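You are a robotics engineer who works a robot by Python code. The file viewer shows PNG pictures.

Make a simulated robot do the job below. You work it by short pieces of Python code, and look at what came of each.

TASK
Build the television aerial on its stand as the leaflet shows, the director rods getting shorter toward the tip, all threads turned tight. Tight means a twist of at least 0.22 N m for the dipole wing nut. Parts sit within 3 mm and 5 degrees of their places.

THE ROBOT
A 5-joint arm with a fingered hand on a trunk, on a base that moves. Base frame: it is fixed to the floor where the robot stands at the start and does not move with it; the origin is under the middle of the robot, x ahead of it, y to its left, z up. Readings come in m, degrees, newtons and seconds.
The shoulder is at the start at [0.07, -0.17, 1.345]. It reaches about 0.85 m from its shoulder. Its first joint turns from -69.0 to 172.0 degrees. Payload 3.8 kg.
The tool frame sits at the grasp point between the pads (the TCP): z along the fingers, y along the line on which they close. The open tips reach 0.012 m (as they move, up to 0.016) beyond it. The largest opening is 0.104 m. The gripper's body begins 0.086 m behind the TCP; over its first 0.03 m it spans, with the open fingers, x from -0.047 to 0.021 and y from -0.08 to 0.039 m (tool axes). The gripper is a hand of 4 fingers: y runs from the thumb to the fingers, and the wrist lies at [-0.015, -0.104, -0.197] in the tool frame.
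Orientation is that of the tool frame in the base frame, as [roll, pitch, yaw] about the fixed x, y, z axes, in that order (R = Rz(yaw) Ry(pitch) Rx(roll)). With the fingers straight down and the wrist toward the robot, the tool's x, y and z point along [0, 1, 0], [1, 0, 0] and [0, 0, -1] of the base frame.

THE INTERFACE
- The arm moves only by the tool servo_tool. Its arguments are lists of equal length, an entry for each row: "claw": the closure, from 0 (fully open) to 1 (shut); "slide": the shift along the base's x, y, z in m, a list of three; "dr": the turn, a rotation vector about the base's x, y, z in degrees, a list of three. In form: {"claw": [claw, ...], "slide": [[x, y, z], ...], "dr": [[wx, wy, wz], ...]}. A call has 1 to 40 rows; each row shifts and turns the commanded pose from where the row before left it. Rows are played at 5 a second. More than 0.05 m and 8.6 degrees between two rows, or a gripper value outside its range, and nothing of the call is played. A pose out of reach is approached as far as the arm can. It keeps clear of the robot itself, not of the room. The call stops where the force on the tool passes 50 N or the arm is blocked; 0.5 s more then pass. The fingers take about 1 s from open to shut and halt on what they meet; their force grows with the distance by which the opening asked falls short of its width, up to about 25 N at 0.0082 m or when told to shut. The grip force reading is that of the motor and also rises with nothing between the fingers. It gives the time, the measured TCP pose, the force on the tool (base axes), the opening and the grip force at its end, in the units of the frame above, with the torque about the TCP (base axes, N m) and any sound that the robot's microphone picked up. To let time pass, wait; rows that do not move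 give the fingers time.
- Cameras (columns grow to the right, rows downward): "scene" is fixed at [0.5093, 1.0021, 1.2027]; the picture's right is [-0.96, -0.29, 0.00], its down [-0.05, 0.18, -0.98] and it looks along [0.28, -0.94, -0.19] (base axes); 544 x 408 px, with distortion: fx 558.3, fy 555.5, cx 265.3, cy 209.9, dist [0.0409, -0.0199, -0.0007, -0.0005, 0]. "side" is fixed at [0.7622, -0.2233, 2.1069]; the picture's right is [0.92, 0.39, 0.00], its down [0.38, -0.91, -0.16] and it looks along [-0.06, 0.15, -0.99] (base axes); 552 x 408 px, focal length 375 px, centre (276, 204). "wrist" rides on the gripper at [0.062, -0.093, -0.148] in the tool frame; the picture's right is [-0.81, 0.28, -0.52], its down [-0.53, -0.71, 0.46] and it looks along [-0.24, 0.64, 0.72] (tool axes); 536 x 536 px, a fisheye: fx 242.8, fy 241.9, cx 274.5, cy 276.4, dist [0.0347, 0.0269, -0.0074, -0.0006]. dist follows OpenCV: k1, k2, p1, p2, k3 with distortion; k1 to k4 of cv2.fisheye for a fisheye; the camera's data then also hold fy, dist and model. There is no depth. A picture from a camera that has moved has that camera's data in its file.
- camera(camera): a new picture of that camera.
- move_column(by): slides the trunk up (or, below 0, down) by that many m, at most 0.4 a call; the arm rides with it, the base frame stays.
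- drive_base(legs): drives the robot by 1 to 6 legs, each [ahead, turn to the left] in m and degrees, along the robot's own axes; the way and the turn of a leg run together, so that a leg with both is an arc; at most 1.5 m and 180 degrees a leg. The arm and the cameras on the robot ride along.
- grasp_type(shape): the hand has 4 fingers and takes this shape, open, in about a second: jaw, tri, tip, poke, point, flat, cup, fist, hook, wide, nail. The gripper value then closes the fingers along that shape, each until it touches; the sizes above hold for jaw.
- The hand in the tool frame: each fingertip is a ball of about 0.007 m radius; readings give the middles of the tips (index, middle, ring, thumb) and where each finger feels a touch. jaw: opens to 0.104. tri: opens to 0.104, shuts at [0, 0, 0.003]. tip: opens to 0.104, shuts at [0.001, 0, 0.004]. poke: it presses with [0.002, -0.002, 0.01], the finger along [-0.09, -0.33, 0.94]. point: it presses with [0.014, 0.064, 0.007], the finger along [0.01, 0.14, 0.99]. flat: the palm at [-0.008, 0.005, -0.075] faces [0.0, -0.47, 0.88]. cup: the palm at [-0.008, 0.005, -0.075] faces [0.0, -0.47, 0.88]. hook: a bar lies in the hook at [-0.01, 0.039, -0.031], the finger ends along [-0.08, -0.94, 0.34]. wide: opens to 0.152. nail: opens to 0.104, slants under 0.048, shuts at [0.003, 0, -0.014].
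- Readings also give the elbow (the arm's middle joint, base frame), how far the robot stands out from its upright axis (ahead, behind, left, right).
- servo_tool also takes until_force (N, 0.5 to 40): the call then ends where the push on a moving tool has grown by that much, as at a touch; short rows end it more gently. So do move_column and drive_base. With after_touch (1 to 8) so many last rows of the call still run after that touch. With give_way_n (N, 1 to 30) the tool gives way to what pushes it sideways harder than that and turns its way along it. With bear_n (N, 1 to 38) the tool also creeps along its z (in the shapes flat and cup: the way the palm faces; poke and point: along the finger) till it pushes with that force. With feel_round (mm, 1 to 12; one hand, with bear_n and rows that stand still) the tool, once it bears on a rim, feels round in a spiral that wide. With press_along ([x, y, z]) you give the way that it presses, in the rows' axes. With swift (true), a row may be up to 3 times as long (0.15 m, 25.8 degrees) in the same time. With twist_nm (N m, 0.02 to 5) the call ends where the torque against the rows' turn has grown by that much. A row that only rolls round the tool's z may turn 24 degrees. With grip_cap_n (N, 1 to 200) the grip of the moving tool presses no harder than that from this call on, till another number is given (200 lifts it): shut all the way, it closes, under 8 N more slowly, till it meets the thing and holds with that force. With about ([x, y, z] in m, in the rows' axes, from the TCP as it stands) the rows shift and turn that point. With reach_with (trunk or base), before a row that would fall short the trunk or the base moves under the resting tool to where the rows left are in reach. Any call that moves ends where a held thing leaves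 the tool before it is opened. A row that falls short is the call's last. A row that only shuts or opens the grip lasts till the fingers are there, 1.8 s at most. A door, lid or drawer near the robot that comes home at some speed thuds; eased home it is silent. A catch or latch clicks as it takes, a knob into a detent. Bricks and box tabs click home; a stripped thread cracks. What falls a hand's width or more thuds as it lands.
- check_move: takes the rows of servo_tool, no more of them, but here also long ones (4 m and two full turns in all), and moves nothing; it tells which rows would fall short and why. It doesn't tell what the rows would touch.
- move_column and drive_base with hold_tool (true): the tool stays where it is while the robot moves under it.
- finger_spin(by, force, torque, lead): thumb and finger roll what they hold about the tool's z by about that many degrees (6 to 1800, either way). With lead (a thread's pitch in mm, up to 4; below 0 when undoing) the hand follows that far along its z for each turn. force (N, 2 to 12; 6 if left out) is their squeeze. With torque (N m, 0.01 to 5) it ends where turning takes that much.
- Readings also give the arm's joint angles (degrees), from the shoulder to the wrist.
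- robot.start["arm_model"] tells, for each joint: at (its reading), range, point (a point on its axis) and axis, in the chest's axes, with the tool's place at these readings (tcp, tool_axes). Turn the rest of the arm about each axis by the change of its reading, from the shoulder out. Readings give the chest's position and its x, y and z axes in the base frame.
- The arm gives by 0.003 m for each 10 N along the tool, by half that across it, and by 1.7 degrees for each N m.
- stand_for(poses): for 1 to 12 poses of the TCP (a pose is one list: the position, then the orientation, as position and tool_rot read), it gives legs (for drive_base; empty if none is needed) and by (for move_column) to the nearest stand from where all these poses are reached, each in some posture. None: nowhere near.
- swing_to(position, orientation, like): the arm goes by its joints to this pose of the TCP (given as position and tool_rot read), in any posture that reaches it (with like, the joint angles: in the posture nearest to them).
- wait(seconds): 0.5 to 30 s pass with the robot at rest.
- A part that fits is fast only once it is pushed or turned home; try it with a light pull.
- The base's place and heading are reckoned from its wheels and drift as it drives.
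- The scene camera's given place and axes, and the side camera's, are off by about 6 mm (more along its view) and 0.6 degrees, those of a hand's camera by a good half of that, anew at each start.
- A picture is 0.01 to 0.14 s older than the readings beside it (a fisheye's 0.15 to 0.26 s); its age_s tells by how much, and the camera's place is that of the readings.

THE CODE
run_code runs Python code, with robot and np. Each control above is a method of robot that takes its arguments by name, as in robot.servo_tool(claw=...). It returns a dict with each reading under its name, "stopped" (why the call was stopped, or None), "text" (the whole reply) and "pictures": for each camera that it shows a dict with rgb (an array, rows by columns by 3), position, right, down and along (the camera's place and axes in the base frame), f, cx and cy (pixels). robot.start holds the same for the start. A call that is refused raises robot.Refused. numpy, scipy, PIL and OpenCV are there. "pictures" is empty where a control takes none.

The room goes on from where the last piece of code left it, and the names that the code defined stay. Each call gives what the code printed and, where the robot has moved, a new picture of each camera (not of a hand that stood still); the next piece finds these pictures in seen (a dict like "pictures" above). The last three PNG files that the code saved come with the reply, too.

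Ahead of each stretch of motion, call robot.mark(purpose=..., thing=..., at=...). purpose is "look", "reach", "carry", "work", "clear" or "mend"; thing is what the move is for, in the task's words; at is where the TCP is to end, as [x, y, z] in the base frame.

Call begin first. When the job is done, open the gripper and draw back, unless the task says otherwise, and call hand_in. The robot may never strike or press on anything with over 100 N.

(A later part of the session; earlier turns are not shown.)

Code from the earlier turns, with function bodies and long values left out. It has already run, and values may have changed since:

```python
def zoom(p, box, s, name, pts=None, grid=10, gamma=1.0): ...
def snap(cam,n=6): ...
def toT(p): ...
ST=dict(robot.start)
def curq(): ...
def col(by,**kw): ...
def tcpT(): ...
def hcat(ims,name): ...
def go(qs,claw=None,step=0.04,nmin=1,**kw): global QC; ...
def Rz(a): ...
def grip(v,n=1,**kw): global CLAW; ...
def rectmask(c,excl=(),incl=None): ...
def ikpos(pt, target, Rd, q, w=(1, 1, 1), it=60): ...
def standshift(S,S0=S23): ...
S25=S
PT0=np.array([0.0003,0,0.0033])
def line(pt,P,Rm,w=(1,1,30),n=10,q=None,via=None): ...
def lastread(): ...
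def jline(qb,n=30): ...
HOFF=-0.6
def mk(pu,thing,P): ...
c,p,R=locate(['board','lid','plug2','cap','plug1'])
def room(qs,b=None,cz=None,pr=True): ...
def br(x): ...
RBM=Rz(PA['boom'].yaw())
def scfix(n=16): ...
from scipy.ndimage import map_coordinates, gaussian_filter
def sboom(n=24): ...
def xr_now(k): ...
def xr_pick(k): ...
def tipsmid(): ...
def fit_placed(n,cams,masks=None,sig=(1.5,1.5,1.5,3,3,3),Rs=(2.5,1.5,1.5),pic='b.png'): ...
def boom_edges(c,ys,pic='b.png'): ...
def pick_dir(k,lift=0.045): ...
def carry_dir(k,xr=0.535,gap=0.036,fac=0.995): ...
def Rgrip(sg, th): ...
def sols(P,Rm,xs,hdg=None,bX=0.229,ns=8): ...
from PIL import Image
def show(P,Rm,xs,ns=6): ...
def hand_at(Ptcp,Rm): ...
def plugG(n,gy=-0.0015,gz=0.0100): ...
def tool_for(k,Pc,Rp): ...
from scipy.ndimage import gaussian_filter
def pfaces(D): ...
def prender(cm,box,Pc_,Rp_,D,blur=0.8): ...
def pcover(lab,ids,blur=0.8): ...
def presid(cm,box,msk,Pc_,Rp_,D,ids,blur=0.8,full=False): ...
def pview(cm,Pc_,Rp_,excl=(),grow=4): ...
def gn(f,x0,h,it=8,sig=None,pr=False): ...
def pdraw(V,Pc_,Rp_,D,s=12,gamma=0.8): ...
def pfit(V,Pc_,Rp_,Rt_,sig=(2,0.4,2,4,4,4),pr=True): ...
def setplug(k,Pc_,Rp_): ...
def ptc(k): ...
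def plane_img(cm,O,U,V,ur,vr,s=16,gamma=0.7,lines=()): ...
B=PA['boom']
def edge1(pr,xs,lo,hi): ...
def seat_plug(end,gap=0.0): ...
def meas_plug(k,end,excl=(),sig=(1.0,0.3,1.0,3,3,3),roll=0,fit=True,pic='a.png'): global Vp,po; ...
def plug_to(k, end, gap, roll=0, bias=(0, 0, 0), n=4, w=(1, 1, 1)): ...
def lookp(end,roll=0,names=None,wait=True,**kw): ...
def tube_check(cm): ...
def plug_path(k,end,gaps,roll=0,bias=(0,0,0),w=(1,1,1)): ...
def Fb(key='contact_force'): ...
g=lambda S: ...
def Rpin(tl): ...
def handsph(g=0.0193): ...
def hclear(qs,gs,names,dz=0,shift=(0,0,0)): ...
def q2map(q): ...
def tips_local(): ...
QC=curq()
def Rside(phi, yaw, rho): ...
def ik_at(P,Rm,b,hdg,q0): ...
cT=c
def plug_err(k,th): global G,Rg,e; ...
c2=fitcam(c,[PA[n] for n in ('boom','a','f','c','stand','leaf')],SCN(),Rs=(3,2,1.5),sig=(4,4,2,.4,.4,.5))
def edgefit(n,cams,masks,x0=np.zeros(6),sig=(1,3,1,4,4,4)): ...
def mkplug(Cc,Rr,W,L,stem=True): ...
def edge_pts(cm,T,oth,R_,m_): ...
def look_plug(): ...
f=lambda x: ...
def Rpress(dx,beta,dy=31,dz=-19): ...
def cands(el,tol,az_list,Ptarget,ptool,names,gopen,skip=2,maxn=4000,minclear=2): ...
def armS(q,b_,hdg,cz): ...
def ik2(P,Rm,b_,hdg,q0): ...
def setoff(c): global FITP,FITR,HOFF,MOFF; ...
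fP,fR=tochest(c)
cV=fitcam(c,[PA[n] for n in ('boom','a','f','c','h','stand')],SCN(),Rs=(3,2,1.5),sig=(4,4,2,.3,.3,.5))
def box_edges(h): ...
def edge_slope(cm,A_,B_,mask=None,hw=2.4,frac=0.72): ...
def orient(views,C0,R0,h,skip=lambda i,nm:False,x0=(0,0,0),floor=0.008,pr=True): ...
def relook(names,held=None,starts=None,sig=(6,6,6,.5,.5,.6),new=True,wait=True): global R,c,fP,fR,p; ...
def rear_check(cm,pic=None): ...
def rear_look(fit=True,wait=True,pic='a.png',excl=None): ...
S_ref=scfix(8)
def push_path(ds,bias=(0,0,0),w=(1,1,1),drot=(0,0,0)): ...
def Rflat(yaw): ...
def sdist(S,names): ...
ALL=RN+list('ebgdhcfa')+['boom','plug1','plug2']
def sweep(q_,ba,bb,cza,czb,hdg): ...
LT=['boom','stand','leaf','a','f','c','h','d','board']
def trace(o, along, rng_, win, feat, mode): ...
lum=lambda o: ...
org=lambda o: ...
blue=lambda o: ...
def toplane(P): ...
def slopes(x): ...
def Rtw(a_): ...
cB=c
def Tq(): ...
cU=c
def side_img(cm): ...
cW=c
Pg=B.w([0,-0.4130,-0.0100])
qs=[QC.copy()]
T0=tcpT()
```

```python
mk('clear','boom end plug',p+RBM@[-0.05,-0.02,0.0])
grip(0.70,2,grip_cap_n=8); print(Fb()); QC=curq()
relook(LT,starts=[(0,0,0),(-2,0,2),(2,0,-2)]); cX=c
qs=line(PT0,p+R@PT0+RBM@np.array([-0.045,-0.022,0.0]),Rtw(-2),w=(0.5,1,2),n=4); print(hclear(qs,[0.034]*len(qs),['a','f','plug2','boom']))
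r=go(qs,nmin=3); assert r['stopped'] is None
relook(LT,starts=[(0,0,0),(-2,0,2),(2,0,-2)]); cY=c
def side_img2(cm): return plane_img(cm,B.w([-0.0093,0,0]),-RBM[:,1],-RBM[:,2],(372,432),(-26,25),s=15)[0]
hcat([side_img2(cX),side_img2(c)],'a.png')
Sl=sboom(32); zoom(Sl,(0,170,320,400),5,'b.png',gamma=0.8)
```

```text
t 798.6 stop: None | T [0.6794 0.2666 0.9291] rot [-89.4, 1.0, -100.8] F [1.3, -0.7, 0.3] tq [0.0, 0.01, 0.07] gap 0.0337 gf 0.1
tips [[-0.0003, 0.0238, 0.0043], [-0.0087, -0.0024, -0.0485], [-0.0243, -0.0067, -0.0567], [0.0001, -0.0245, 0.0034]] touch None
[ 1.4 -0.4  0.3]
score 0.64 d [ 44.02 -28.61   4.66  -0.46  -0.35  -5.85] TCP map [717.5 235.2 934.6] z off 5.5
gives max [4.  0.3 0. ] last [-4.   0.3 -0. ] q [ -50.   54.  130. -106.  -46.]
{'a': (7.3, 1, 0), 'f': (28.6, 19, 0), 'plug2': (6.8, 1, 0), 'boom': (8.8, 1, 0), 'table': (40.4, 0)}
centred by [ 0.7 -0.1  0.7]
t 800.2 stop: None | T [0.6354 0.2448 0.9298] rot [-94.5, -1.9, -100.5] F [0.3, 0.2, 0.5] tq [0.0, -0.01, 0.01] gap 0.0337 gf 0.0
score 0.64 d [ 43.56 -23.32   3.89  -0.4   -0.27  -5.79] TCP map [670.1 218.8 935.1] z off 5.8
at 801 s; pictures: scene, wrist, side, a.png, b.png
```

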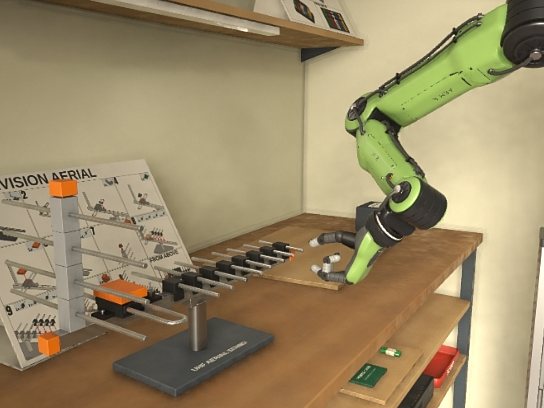

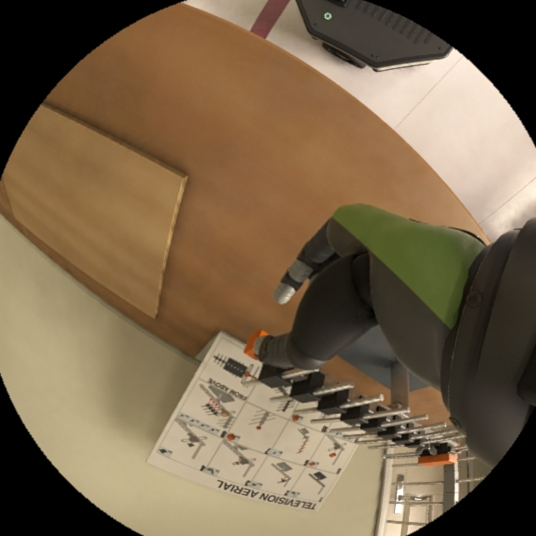

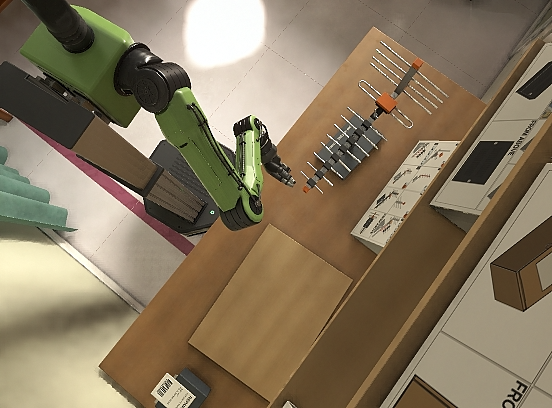

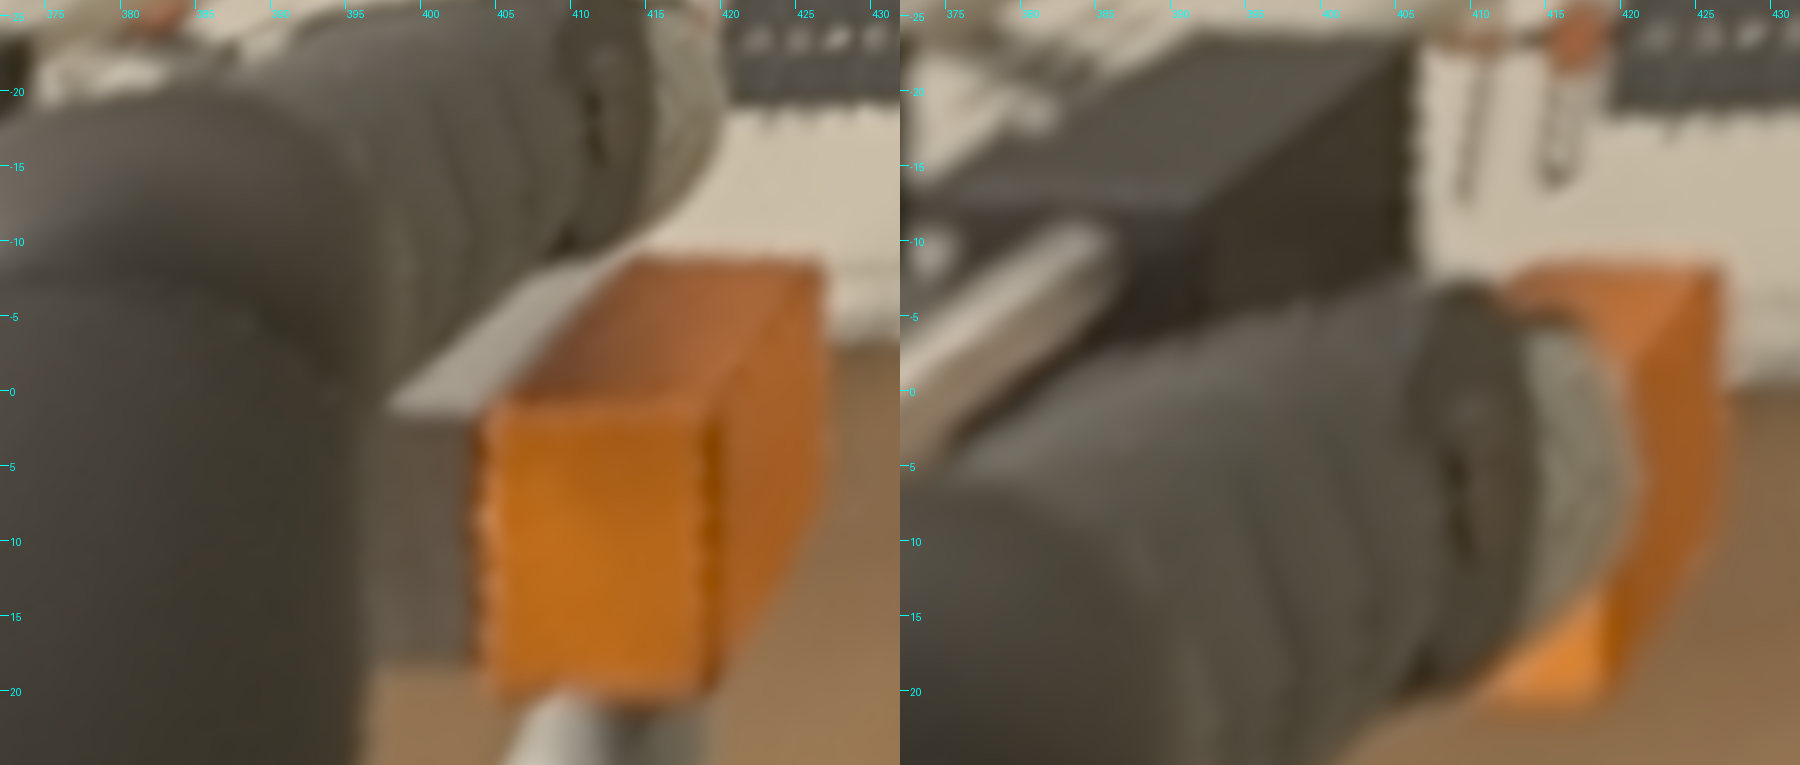

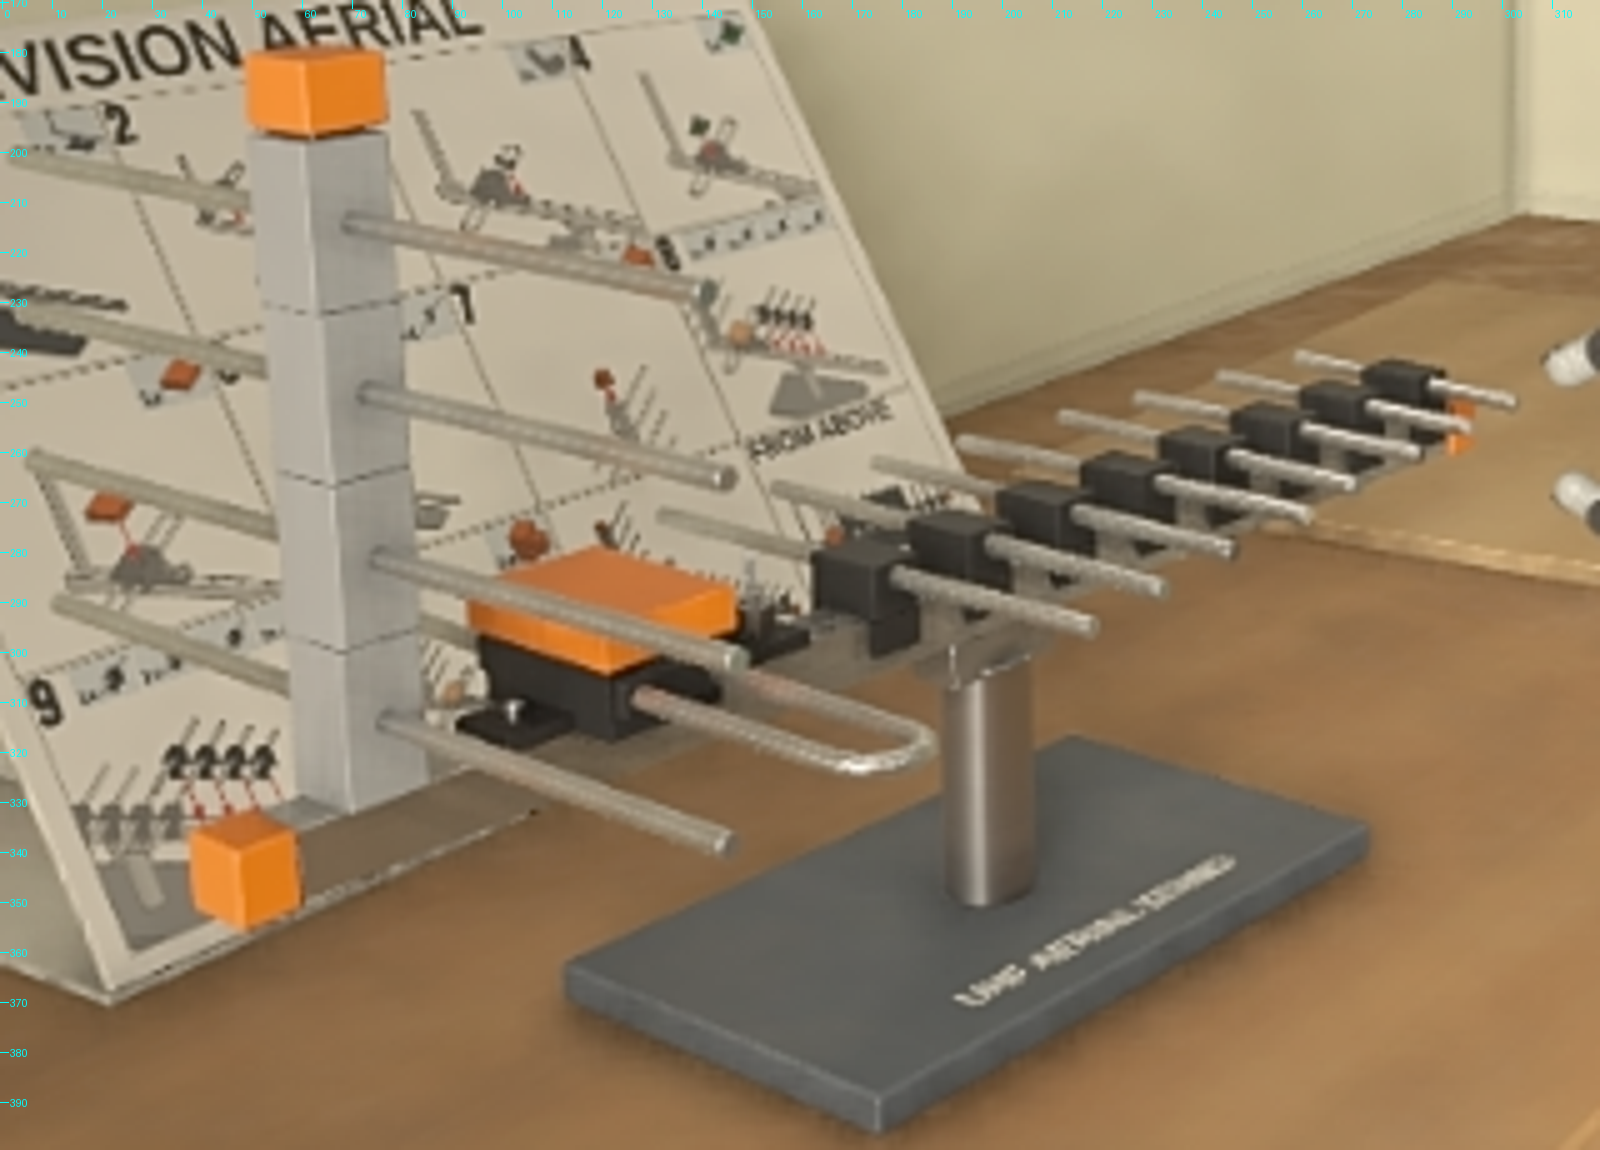

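```python
mk('clear','television aerial',p+[0,0,0.14])
col(0.14)
relook(LT+['g','b','e','lid','dip'],starts=[(0,0,0),(-2,0,2),(2,0,-2)]); cZ=c; Sl=sboom(32)
mz=rectmask(c,excl=[[(250,335),(262,330),(290,325),(292,300),(268,305),(268,280),(330,200),(400,200),(536,220),(536,470),(450,420),(370,325),(320,372),(255,366)]])
for n in 'ebgdhcfa': fit_placed(n,[cZ,Sl],[mz,None],sig=(1,1,1,3,3,4),pic=None)
Sn=scfix(32); dif=np.abs(np.asarray(Sn['rgbf'],float)-np.asarray(S_ref['rgbf'],float)).mean(2)[230:320,170:320]
Image.fromarray(np.clip(dif*6,0,255).astype(np.uint8)).resize((1350,810),Image.BICUBIC).save('b.png')
Sd=snap('side',32); zoom(Sd,(285,30,455,205),6,'a.png',gamma=0.8)
```

```text
t 802.8 stop: None | T [0.6356 0.2452 1.0692] rot [-94.4, -1.8, -100.4] F [-0.2, -0.1, -1.0] tq [0.02, -0.02, 0.0] gap 0.0337 gf 0.0
score 0.75 d [ 42.27 -22.65   4.69  -0.37  -0.42  -5.68] TCP map [ 670.6  219.2 1075.8] z off 6.2
fit [-0.32  0.07  0.99  1.5   0.27  1.13] [('n', 49, 'med 0.09'), ('n', 208, 'med 0.22')]
e off [-0.39  0.26  1.49] rot [1.47 0.37 1.14] total 1.90
fit [ 0.16 -0.96  0.44  1.17 -0.52  1.18] [('n', 58, 'med 0.25'), ('n', 189, 'med 0.24')]
b off [ 0.29 -0.76  0.94] rot [ 1.21 -0.44  1.18] total 1.74
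fit [ 0.13 -0.64  0.6   1.75 -0.62  1.34] [('n', 69, 'med 0.29'), ('n', 174, 'med 0.22')]
g off [ 0.24 -0.36  1.1 ] rot [ 1.78 -0.51  1.33] total 2.29
fit [-0.32 -0.69  0.89  2.02  0.17  1.71] [('n', 57, 'med 0.23'), ('n', 168, 'med 0.28')]
d off [-0.32 -0.42  1.4 ] rot [2.01 0.3  1.72] total 2.66
numpy/_core/fromnumeric.py:3860: RuntimeWarning: Mean of empty slice.
  return _methods._mean(a, axis=axis, dtype=dtype,
numpy/_core/_methods.py:144: RuntimeWarning: invalid value encountered in scalar divide
  ret = ret.dtype.type(ret / rcount)
fit [ 0.01 -0.34  1.06  1.46 -0.2  -2.65] [('n', 0, 'med nan'), ('n', 143, 'med 0.23')]
h off [ 0.05 -0.12  1.57] rot [ 1.48 -0.05 -2.65] total 3.03
fit [-0.07 -0.22  1.34  5.82 -0.95  1.78] [('n', 0, 'med nan'), ('n', 128, 'med 0.28')]
c off [0.01 0.65 1.88] rot [ 5.87 -0.59  1.75] total 6.16
fit [ 0.12 -0.06  0.96 -0.18 -0.12 -0.9 ] [('n', 0, 'med nan'), ('n', 127, 'med 0.29')]
f off [ 0.14 -0.08  1.46] rot [-0.17 -0.13 -0.9 ] total 0.93
fit [ 0.25 -0.12  1.04  2.77 -1.3   3.37] [('n', 0, 'med nan'), ('n', 106, 'med 0.22')]
a off [0.41 0.33 1.55] rot [ 2.9  -1.   -0.05] total 3.06
at 803 s; pictures: scene, wrist, side, b.png, a.png
```

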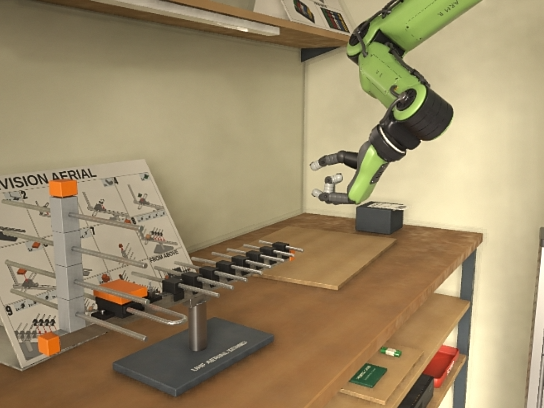

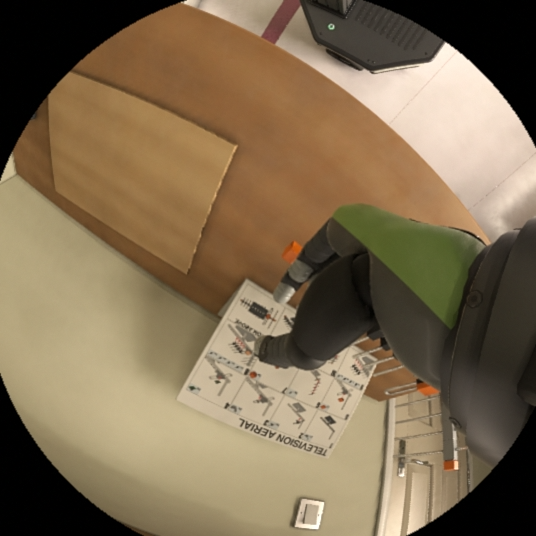

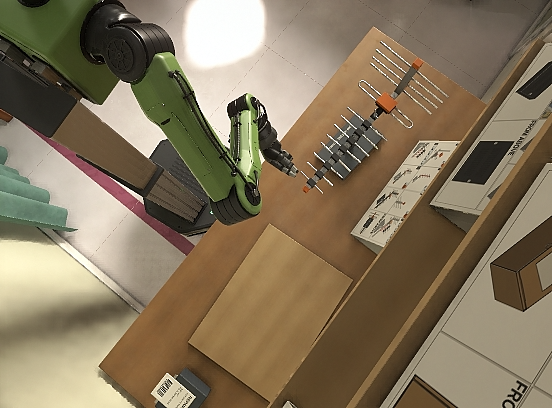

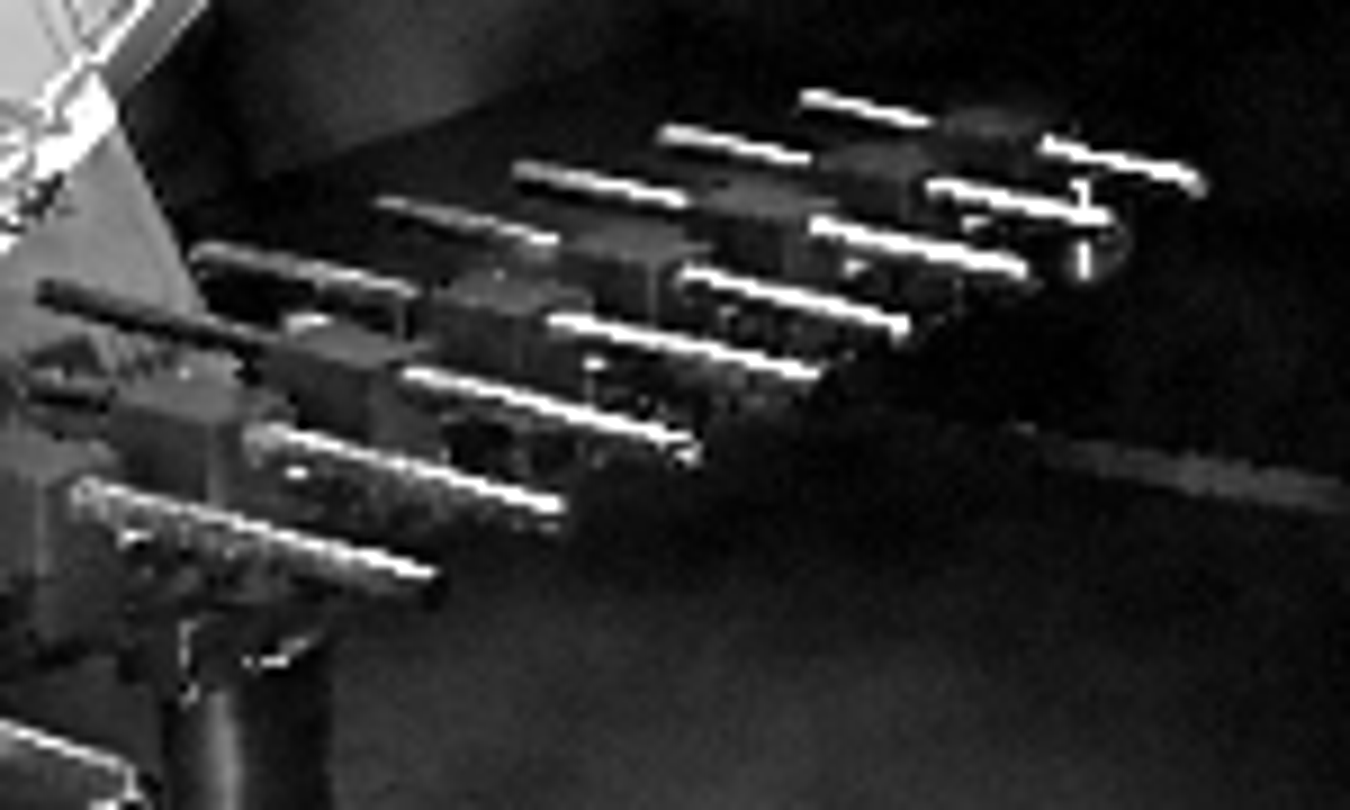

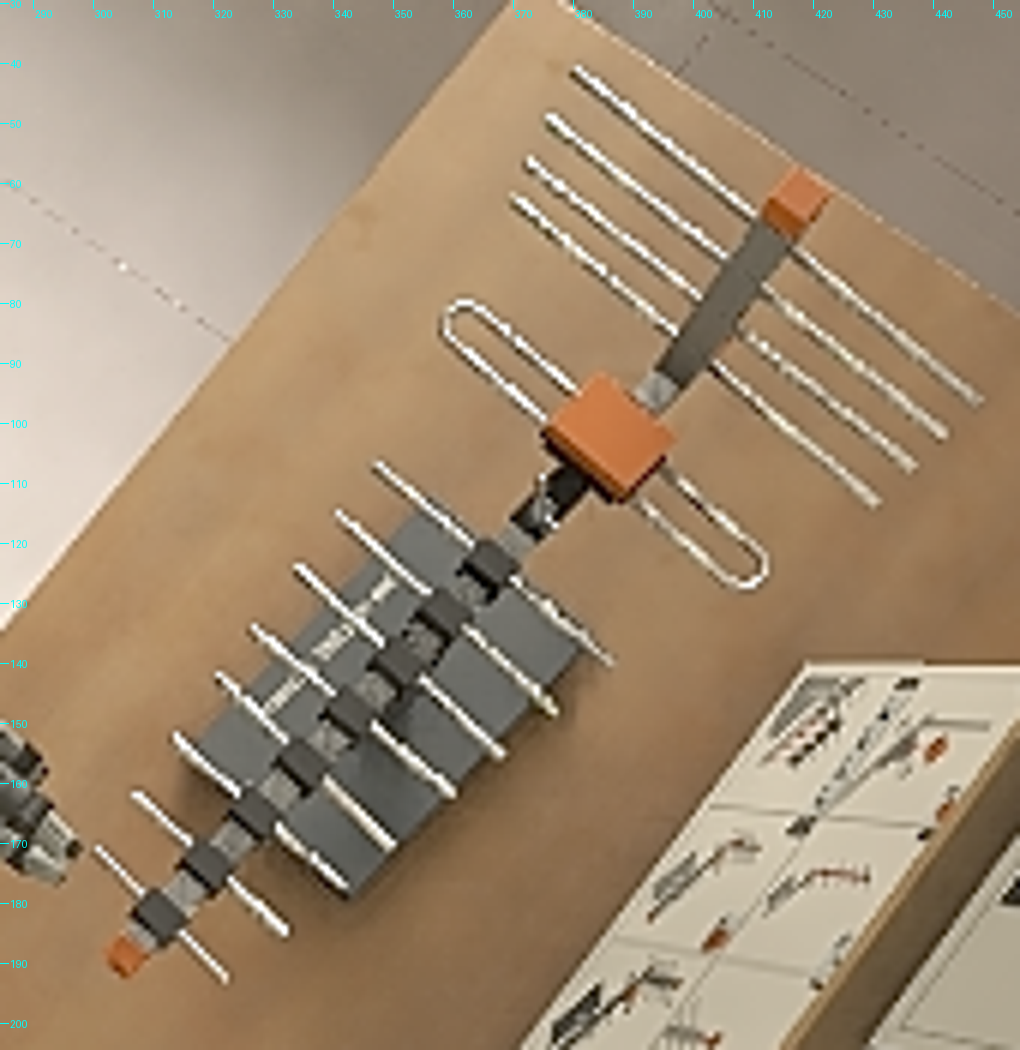

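```python
HM=lambda cm:rectmask(cm,excl=[[(246,350),(258,330),(290,325),(292,300),(268,307),(268,278),(330,200),(400,200),(536,220),(536,470),(450,420),(372,328),(322,376),(250,382)]])
for n in 'ebgdhcfa':
    cams=[cT,c2,cV,cY,Sl]; fit_placed(n,cams,[HM(cm) for cm in cams[:-1]]+[None],sig=(1,1,1,3,3,4),pic=None)
# rod bearings from the overhead camera
im=np.asarray(Sd['rgbf'],float); sc=dict(Sd)
ends={'r1':((370,62.7),(430.3,113.3)),'r2':((372.3,56.3),(436.5,107.3)),'r3':((375.8,49.2),(441.8,102)),'r4':((380,41.2),(447.7,96.7)),'e':((347,107),(386,140)),'b':((340.7,115),(376.7,147.7)),'g':((333.8,124),(368.3,155.3)),'d':((326.3,134),(360,162)),'h':((320.8,142),(349.7,170.7)),'c':((313.7,152.3),(342,177)),'f':((306.8,161.7),(332,184.7)),'a':((300.3,170.7),(322,192.5))}
Wt=gaussian_filter(im[...,2],0.3)
for n,(a_,b_) in ends.items():
    a_,b_=np.array(a_),np.array(b_); L=np.linalg.norm(b_-a_); d_=(b_-a_)/L; n_=np.array([-d_[1],d_[0]]); pts=[]
    for s_ in np.r_[np.arange(1.5,L/2-7,0.5),np.arange(L/2+7,L-1.5,0.5)]:
        os_=np.arange(-2,2.01,0.1); P=a_+d_*s_+n_*os_[:,None]; pr=map_coordinates(Wt,[P[:,1],P[:,0]],order=3); w=np.maximum(0,pr-(pr.min()+0.6*np.ptp(pr))); pts.append(a_+d_*s_+n_*(w@os_)/w.sum())
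    pts=np.array(pts); ray=np.c_[(pts[:,0]-Sd['cx'])/Sd['f'],(pts[:,1]-Sd['cy'])/Sd['f'],np.ones(len(pts))]@np.array([Sd['right'],Sd['down'],Sd['along']])
    z_=0.951 if len(n)==1 else 0.96+0.04*(int(n[1])-1); Q=Sd['position']+ray*((z_-Sd['position'][2])/ray[:,2])[:,None]; Q=Q[:,:2]-Q[:,:2].mean(0); v=np.linalg.svd(Q)[2][0]
    print(n,'bearing %.1f'%((np.degrees(np.arctan2(v[1],v[0]))+90)%180-90),end='; ')
```

```text
fit [ 0.3  -0.73  0.5   1.84  0.06  1.58] [('n', 138, 'med 0.53'), ('n', 19, 'med 0.84'), ('n', 88, 'med 0.56'), ('n', 186, 'med 0.39'), ('n', 204, 'med 0.24')]
e off [ 0.32 -0.44  1.  ] rot [1.83 0.18 1.58] total 2.42
fit [-0.37 -1.    0.26  0.83  0.09 -0.1 ] [('n', 141, 'med 0.67'), ('n', 36, 'med 0.45'), ('n', 161, 'med 0.41'), ('n', 186, 'med 0.37'), ('n', 187, 'med 0.29')]
b off [-0.31 -0.9   0.76] rot [ 0.82  0.15 -0.1 ] total 0.84
fit [-0.74 -1.1   0.31  0.17 -0.1  -0.35] [('n', 144, 'med 0.56'), ('n', 56, 'med 0.58'), ('n', 175, 'med 0.41'), ('n', 202, 'med 0.36'), ('n', 173, 'med 0.30')]
g off [-0.64 -1.12  0.81] rot [ 0.17 -0.09 -0.35] total 0.40
fit [-0.51 -0.9   0.33  0.69 -0.51  1.85] [('n', 134, 'med 0.42'), ('n', 85, 'med 0.20'), ('n', 182, 'med 0.30'), ('n', 208, 'med 0.36'), ('n', 168, 'med 0.50')]
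d off [-0.37 -0.83  0.83] rot [ 0.72 -0.47  1.85] total 2.04
fit [-0.5  -0.46  0.5   0.78 -0.48 -3.06] [('n', 124, 'med 0.66'), ('n', 117, 'med 0.44'), ('n', 179, 'med 0.25'), ('n', 209, 'med 0.31'), ('n', 143, 'med 0.40')]
h off [-0.4  -0.38  1.  ] rot [ 0.83 -0.39 -3.07] total 3.20
fit [-0.24 -0.4   0.62  1.11  0.17  0.18] [('n', 138, 'med 0.34'), ('n', 184, 'med 0.29'), ('n', 122, 'med 0.35'), ('n', 193, 'med 0.59'), ('n', 139, 'med 0.37')]
c off [-0.24 -0.26  1.12] rot [1.09 0.25 0.18] total 1.14
fit [-0.22 -0.41  0.1  -0.06  0.02 -1.33] [('n', 188, 'med 0.48'), ('n', 220, 'med 0.33'), ('n', 79, 'med 0.43'), ('n', 183, 'med 0.32'), ('n', 126, 'med 0.47')]
f off [-0.19 -0.44  0.6 ] rot [-0.06  0.01 -1.33] total 1.33
fit [-0.01 -0.45 -0.05  1.03  0.87  0.71] [('n', 175, 'med 0.52'), ('n', 255, 'med 0.35'), ('n', 146, 'med 0.34'), ('n', 47, 'med 0.40'), ('n', 103, 'med 0.50')]
a off [-0.12 -0.3   0.45] rot [ 0.91  1.   -2.68] total 3.01
r1 bearing -20.4; r2 bearing -18.7; r3 bearing -19.2; r4 bearing -20.3; e bearing -20.0; b bearing -21.4; g bearing -21.6; d bearing -18.5; h bearing -23.5; c bearing -19.7; f bearing -21.1; a bearing -23.3;
at 803 s; pictures: none, as the robot has not moved
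```

```python
qF=np.array([-38,36,130,-100,-52.]); qs=jline(qF,8); pF=q2map(qF)[0]; print(np.round(pF,3),min((v,n) for n,v in hclear(qs,[0.104]*len(qs),ALL).items())); room(qs)
mk('clear','television aerial',pF)
r=go(qs,claw=0.0,step=0.02,nmin=5); lastread()
Sl=sboom(32); zoom(Sl,(0,170,320,400),5,'b.png',gamma=0.8); standshift(scfix(8),S25)
a=np.asarray(robot.start['pictures']['scene']['rgb']); Image.fromarray(np.hstack([a,np.asarray(Sl['rgb']).astype(np.uint8)])).resize((1632,612)).save('a.png')
```

```text
[0.58  0.252 1.014] ((55.5, 0, 3), 'a')
room {'shelf': 0.226, 'leaf': 0.333, 'wall': 0.578, 'back': 0.467}
centred by [ 0.5 -0.   0.4]
t 805.4 stop: None | T [0.5426 0.2698 1.0101] rot [-112.8, 6.6, -106.9] F [0.5, 0.2, -0.8] tq [0.02, 0.01, 0.03] gap 0.0926 gf 0.1
F [ 0.4  0.3 -0.8] tips [[0.0006, 0.0579, 0.0019], [-0.0081, -0.0029, -0.0469], [-0.0243, -0.0067, -0.0567], [0.0011, -0.0593, 0.0019]] touch None gap 0.0926 gf 0.1 []
shift px (post top, stand plate, boom tip, box) [[-0.06, -0.01], [-0.13, 0.07], [0.56, 0.09], [-0.37, -0.28]]
at 805 s; pictures: scene, wrist, side, b.png, a.png
```

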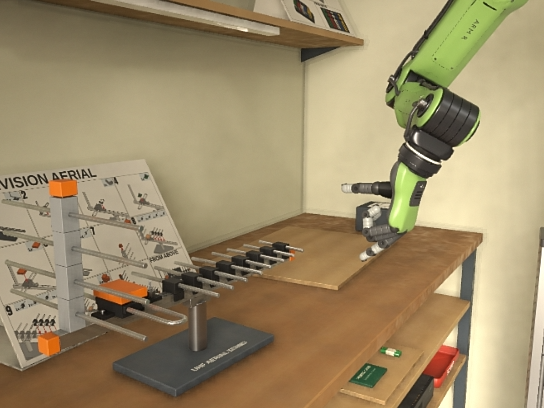

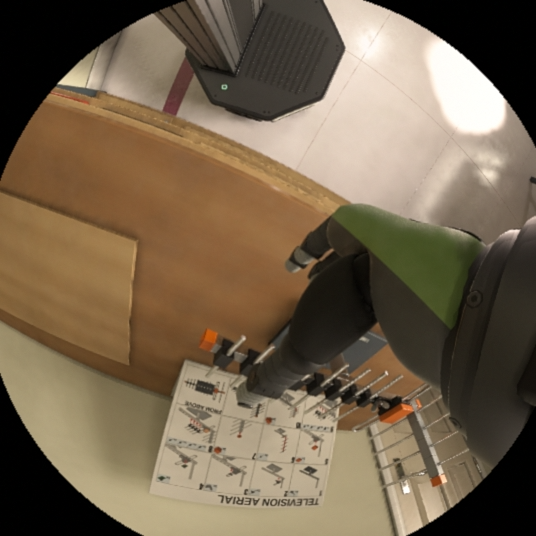

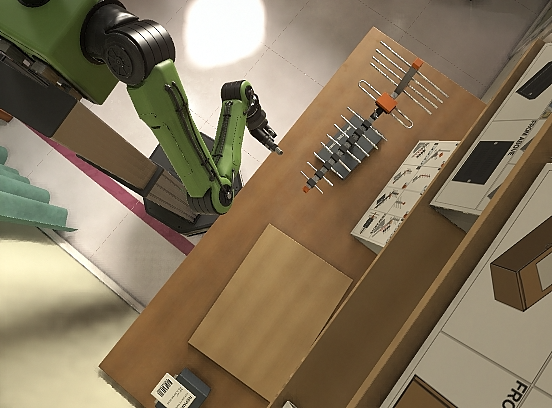

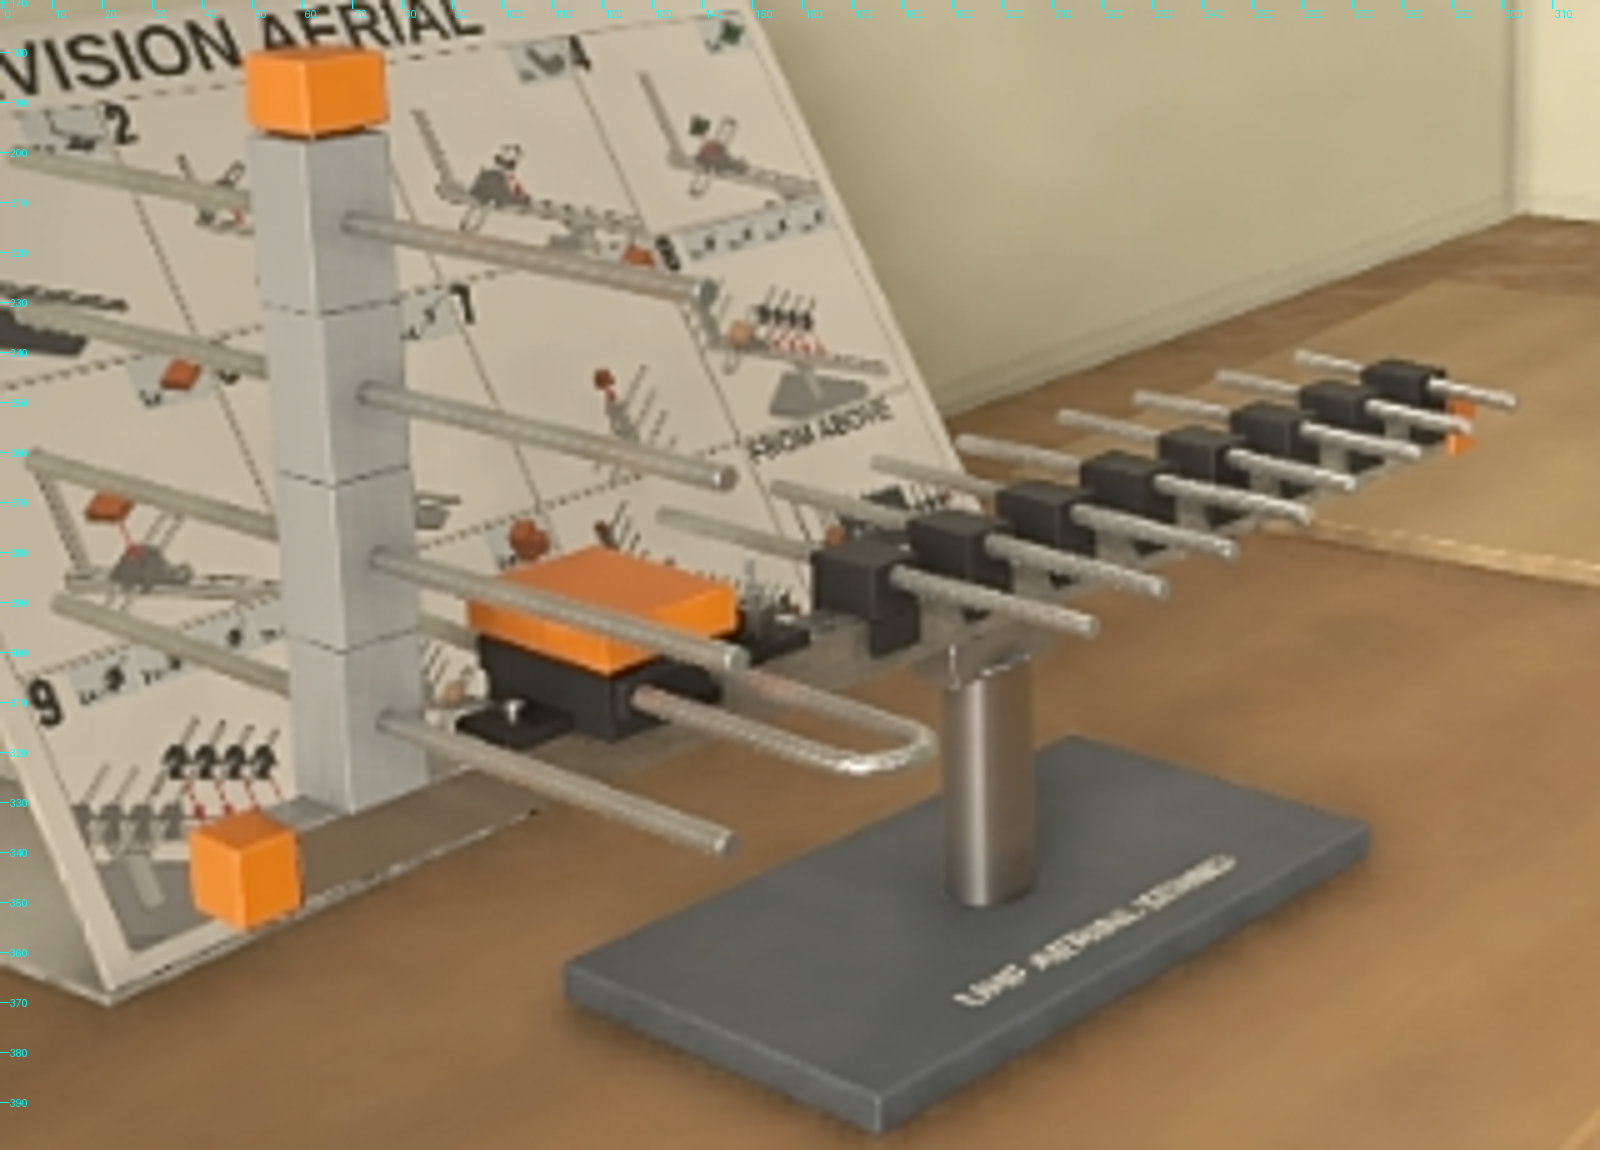

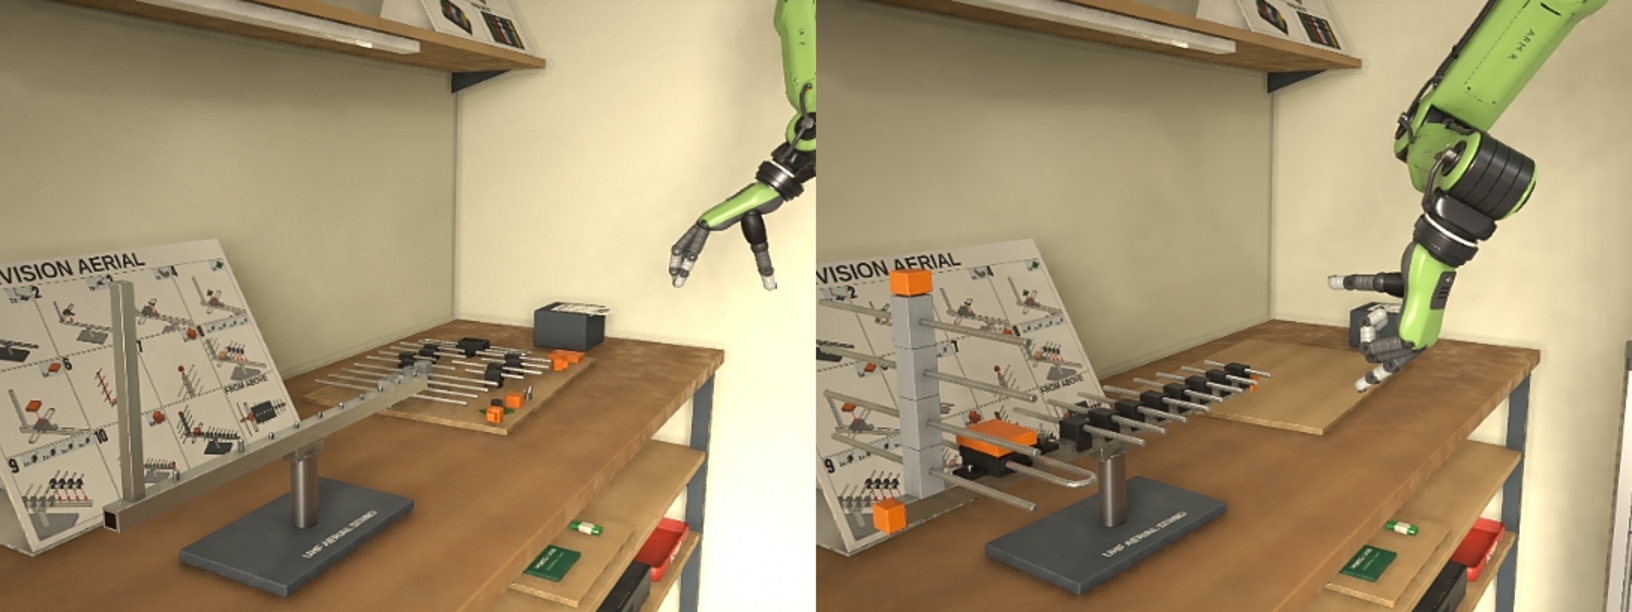

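```python
from PIL import Image
for c in ["scene","side"]:
    r = robot.camera(camera=c)
    im = Image.fromarray(r["pictures"][c]["rgb"])
    im.resize((im.width*2, im.height*2), Image.LANCZOS).save(f"final_{c}.png")
print(r["text"][:1500])
```

```text
taken
at 805 s; pictures: final_scene.png, final_side.png
```

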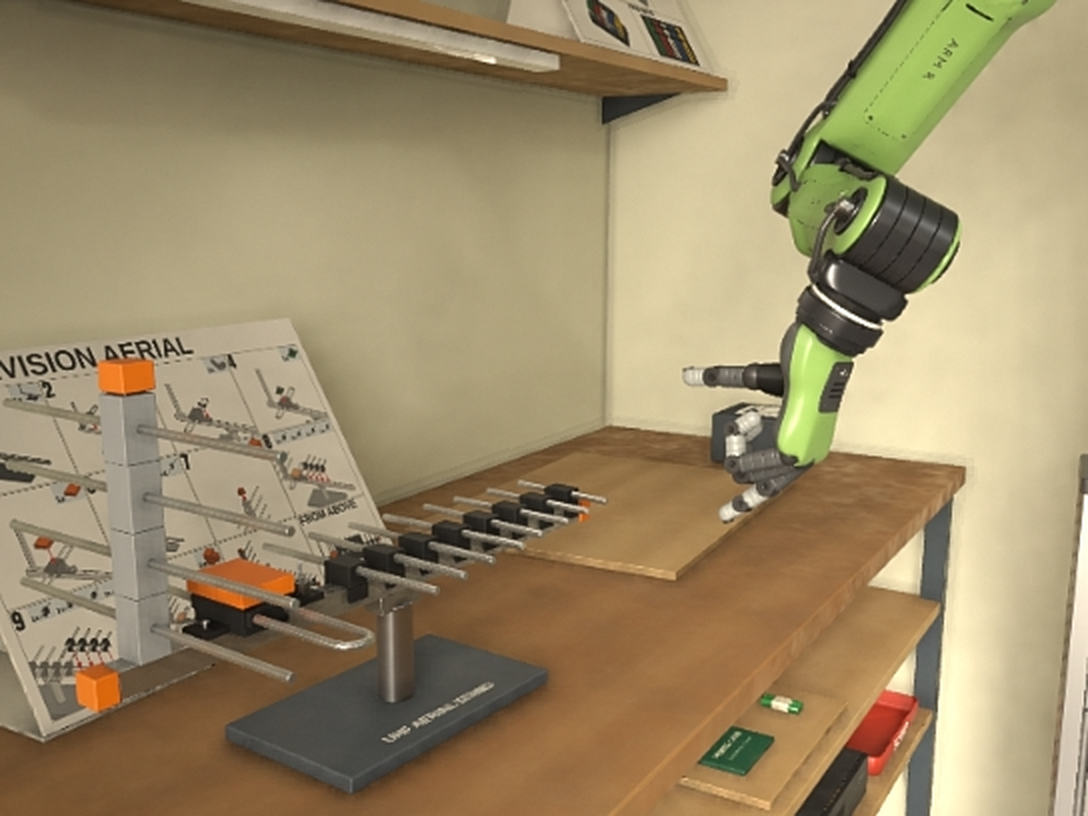

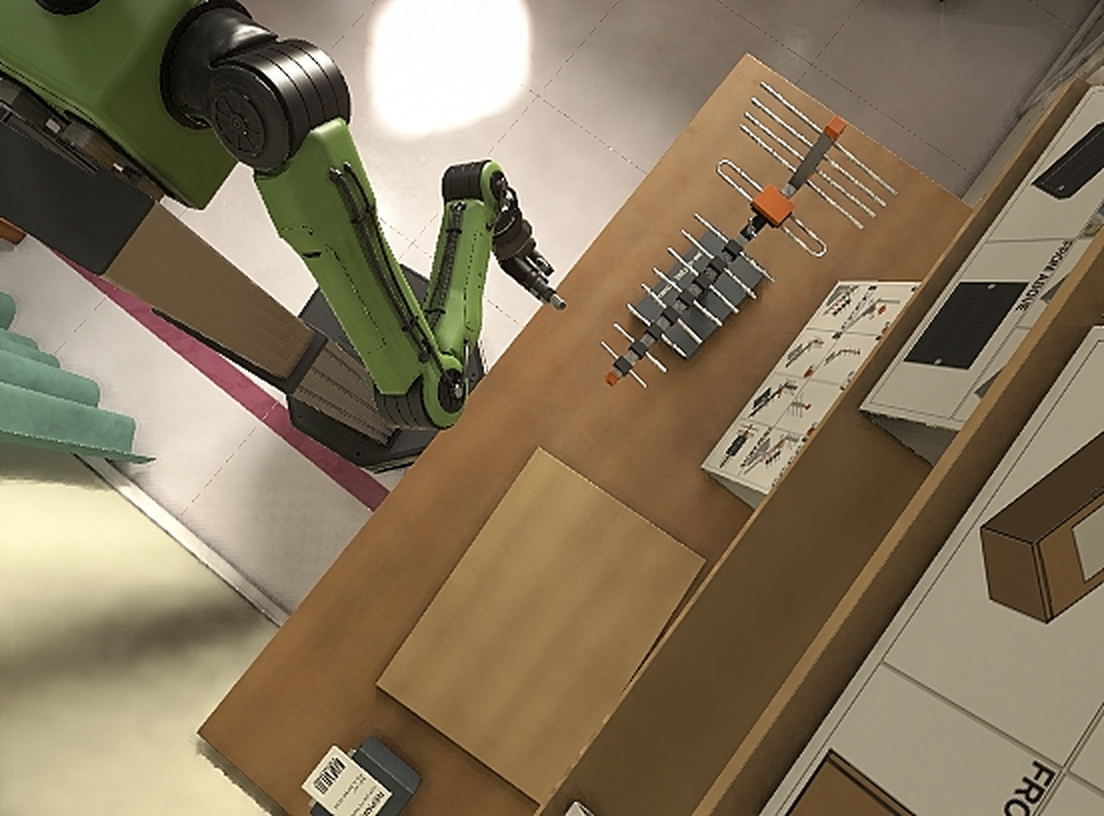

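Request:
hand_in()

```text
Handed in.
```

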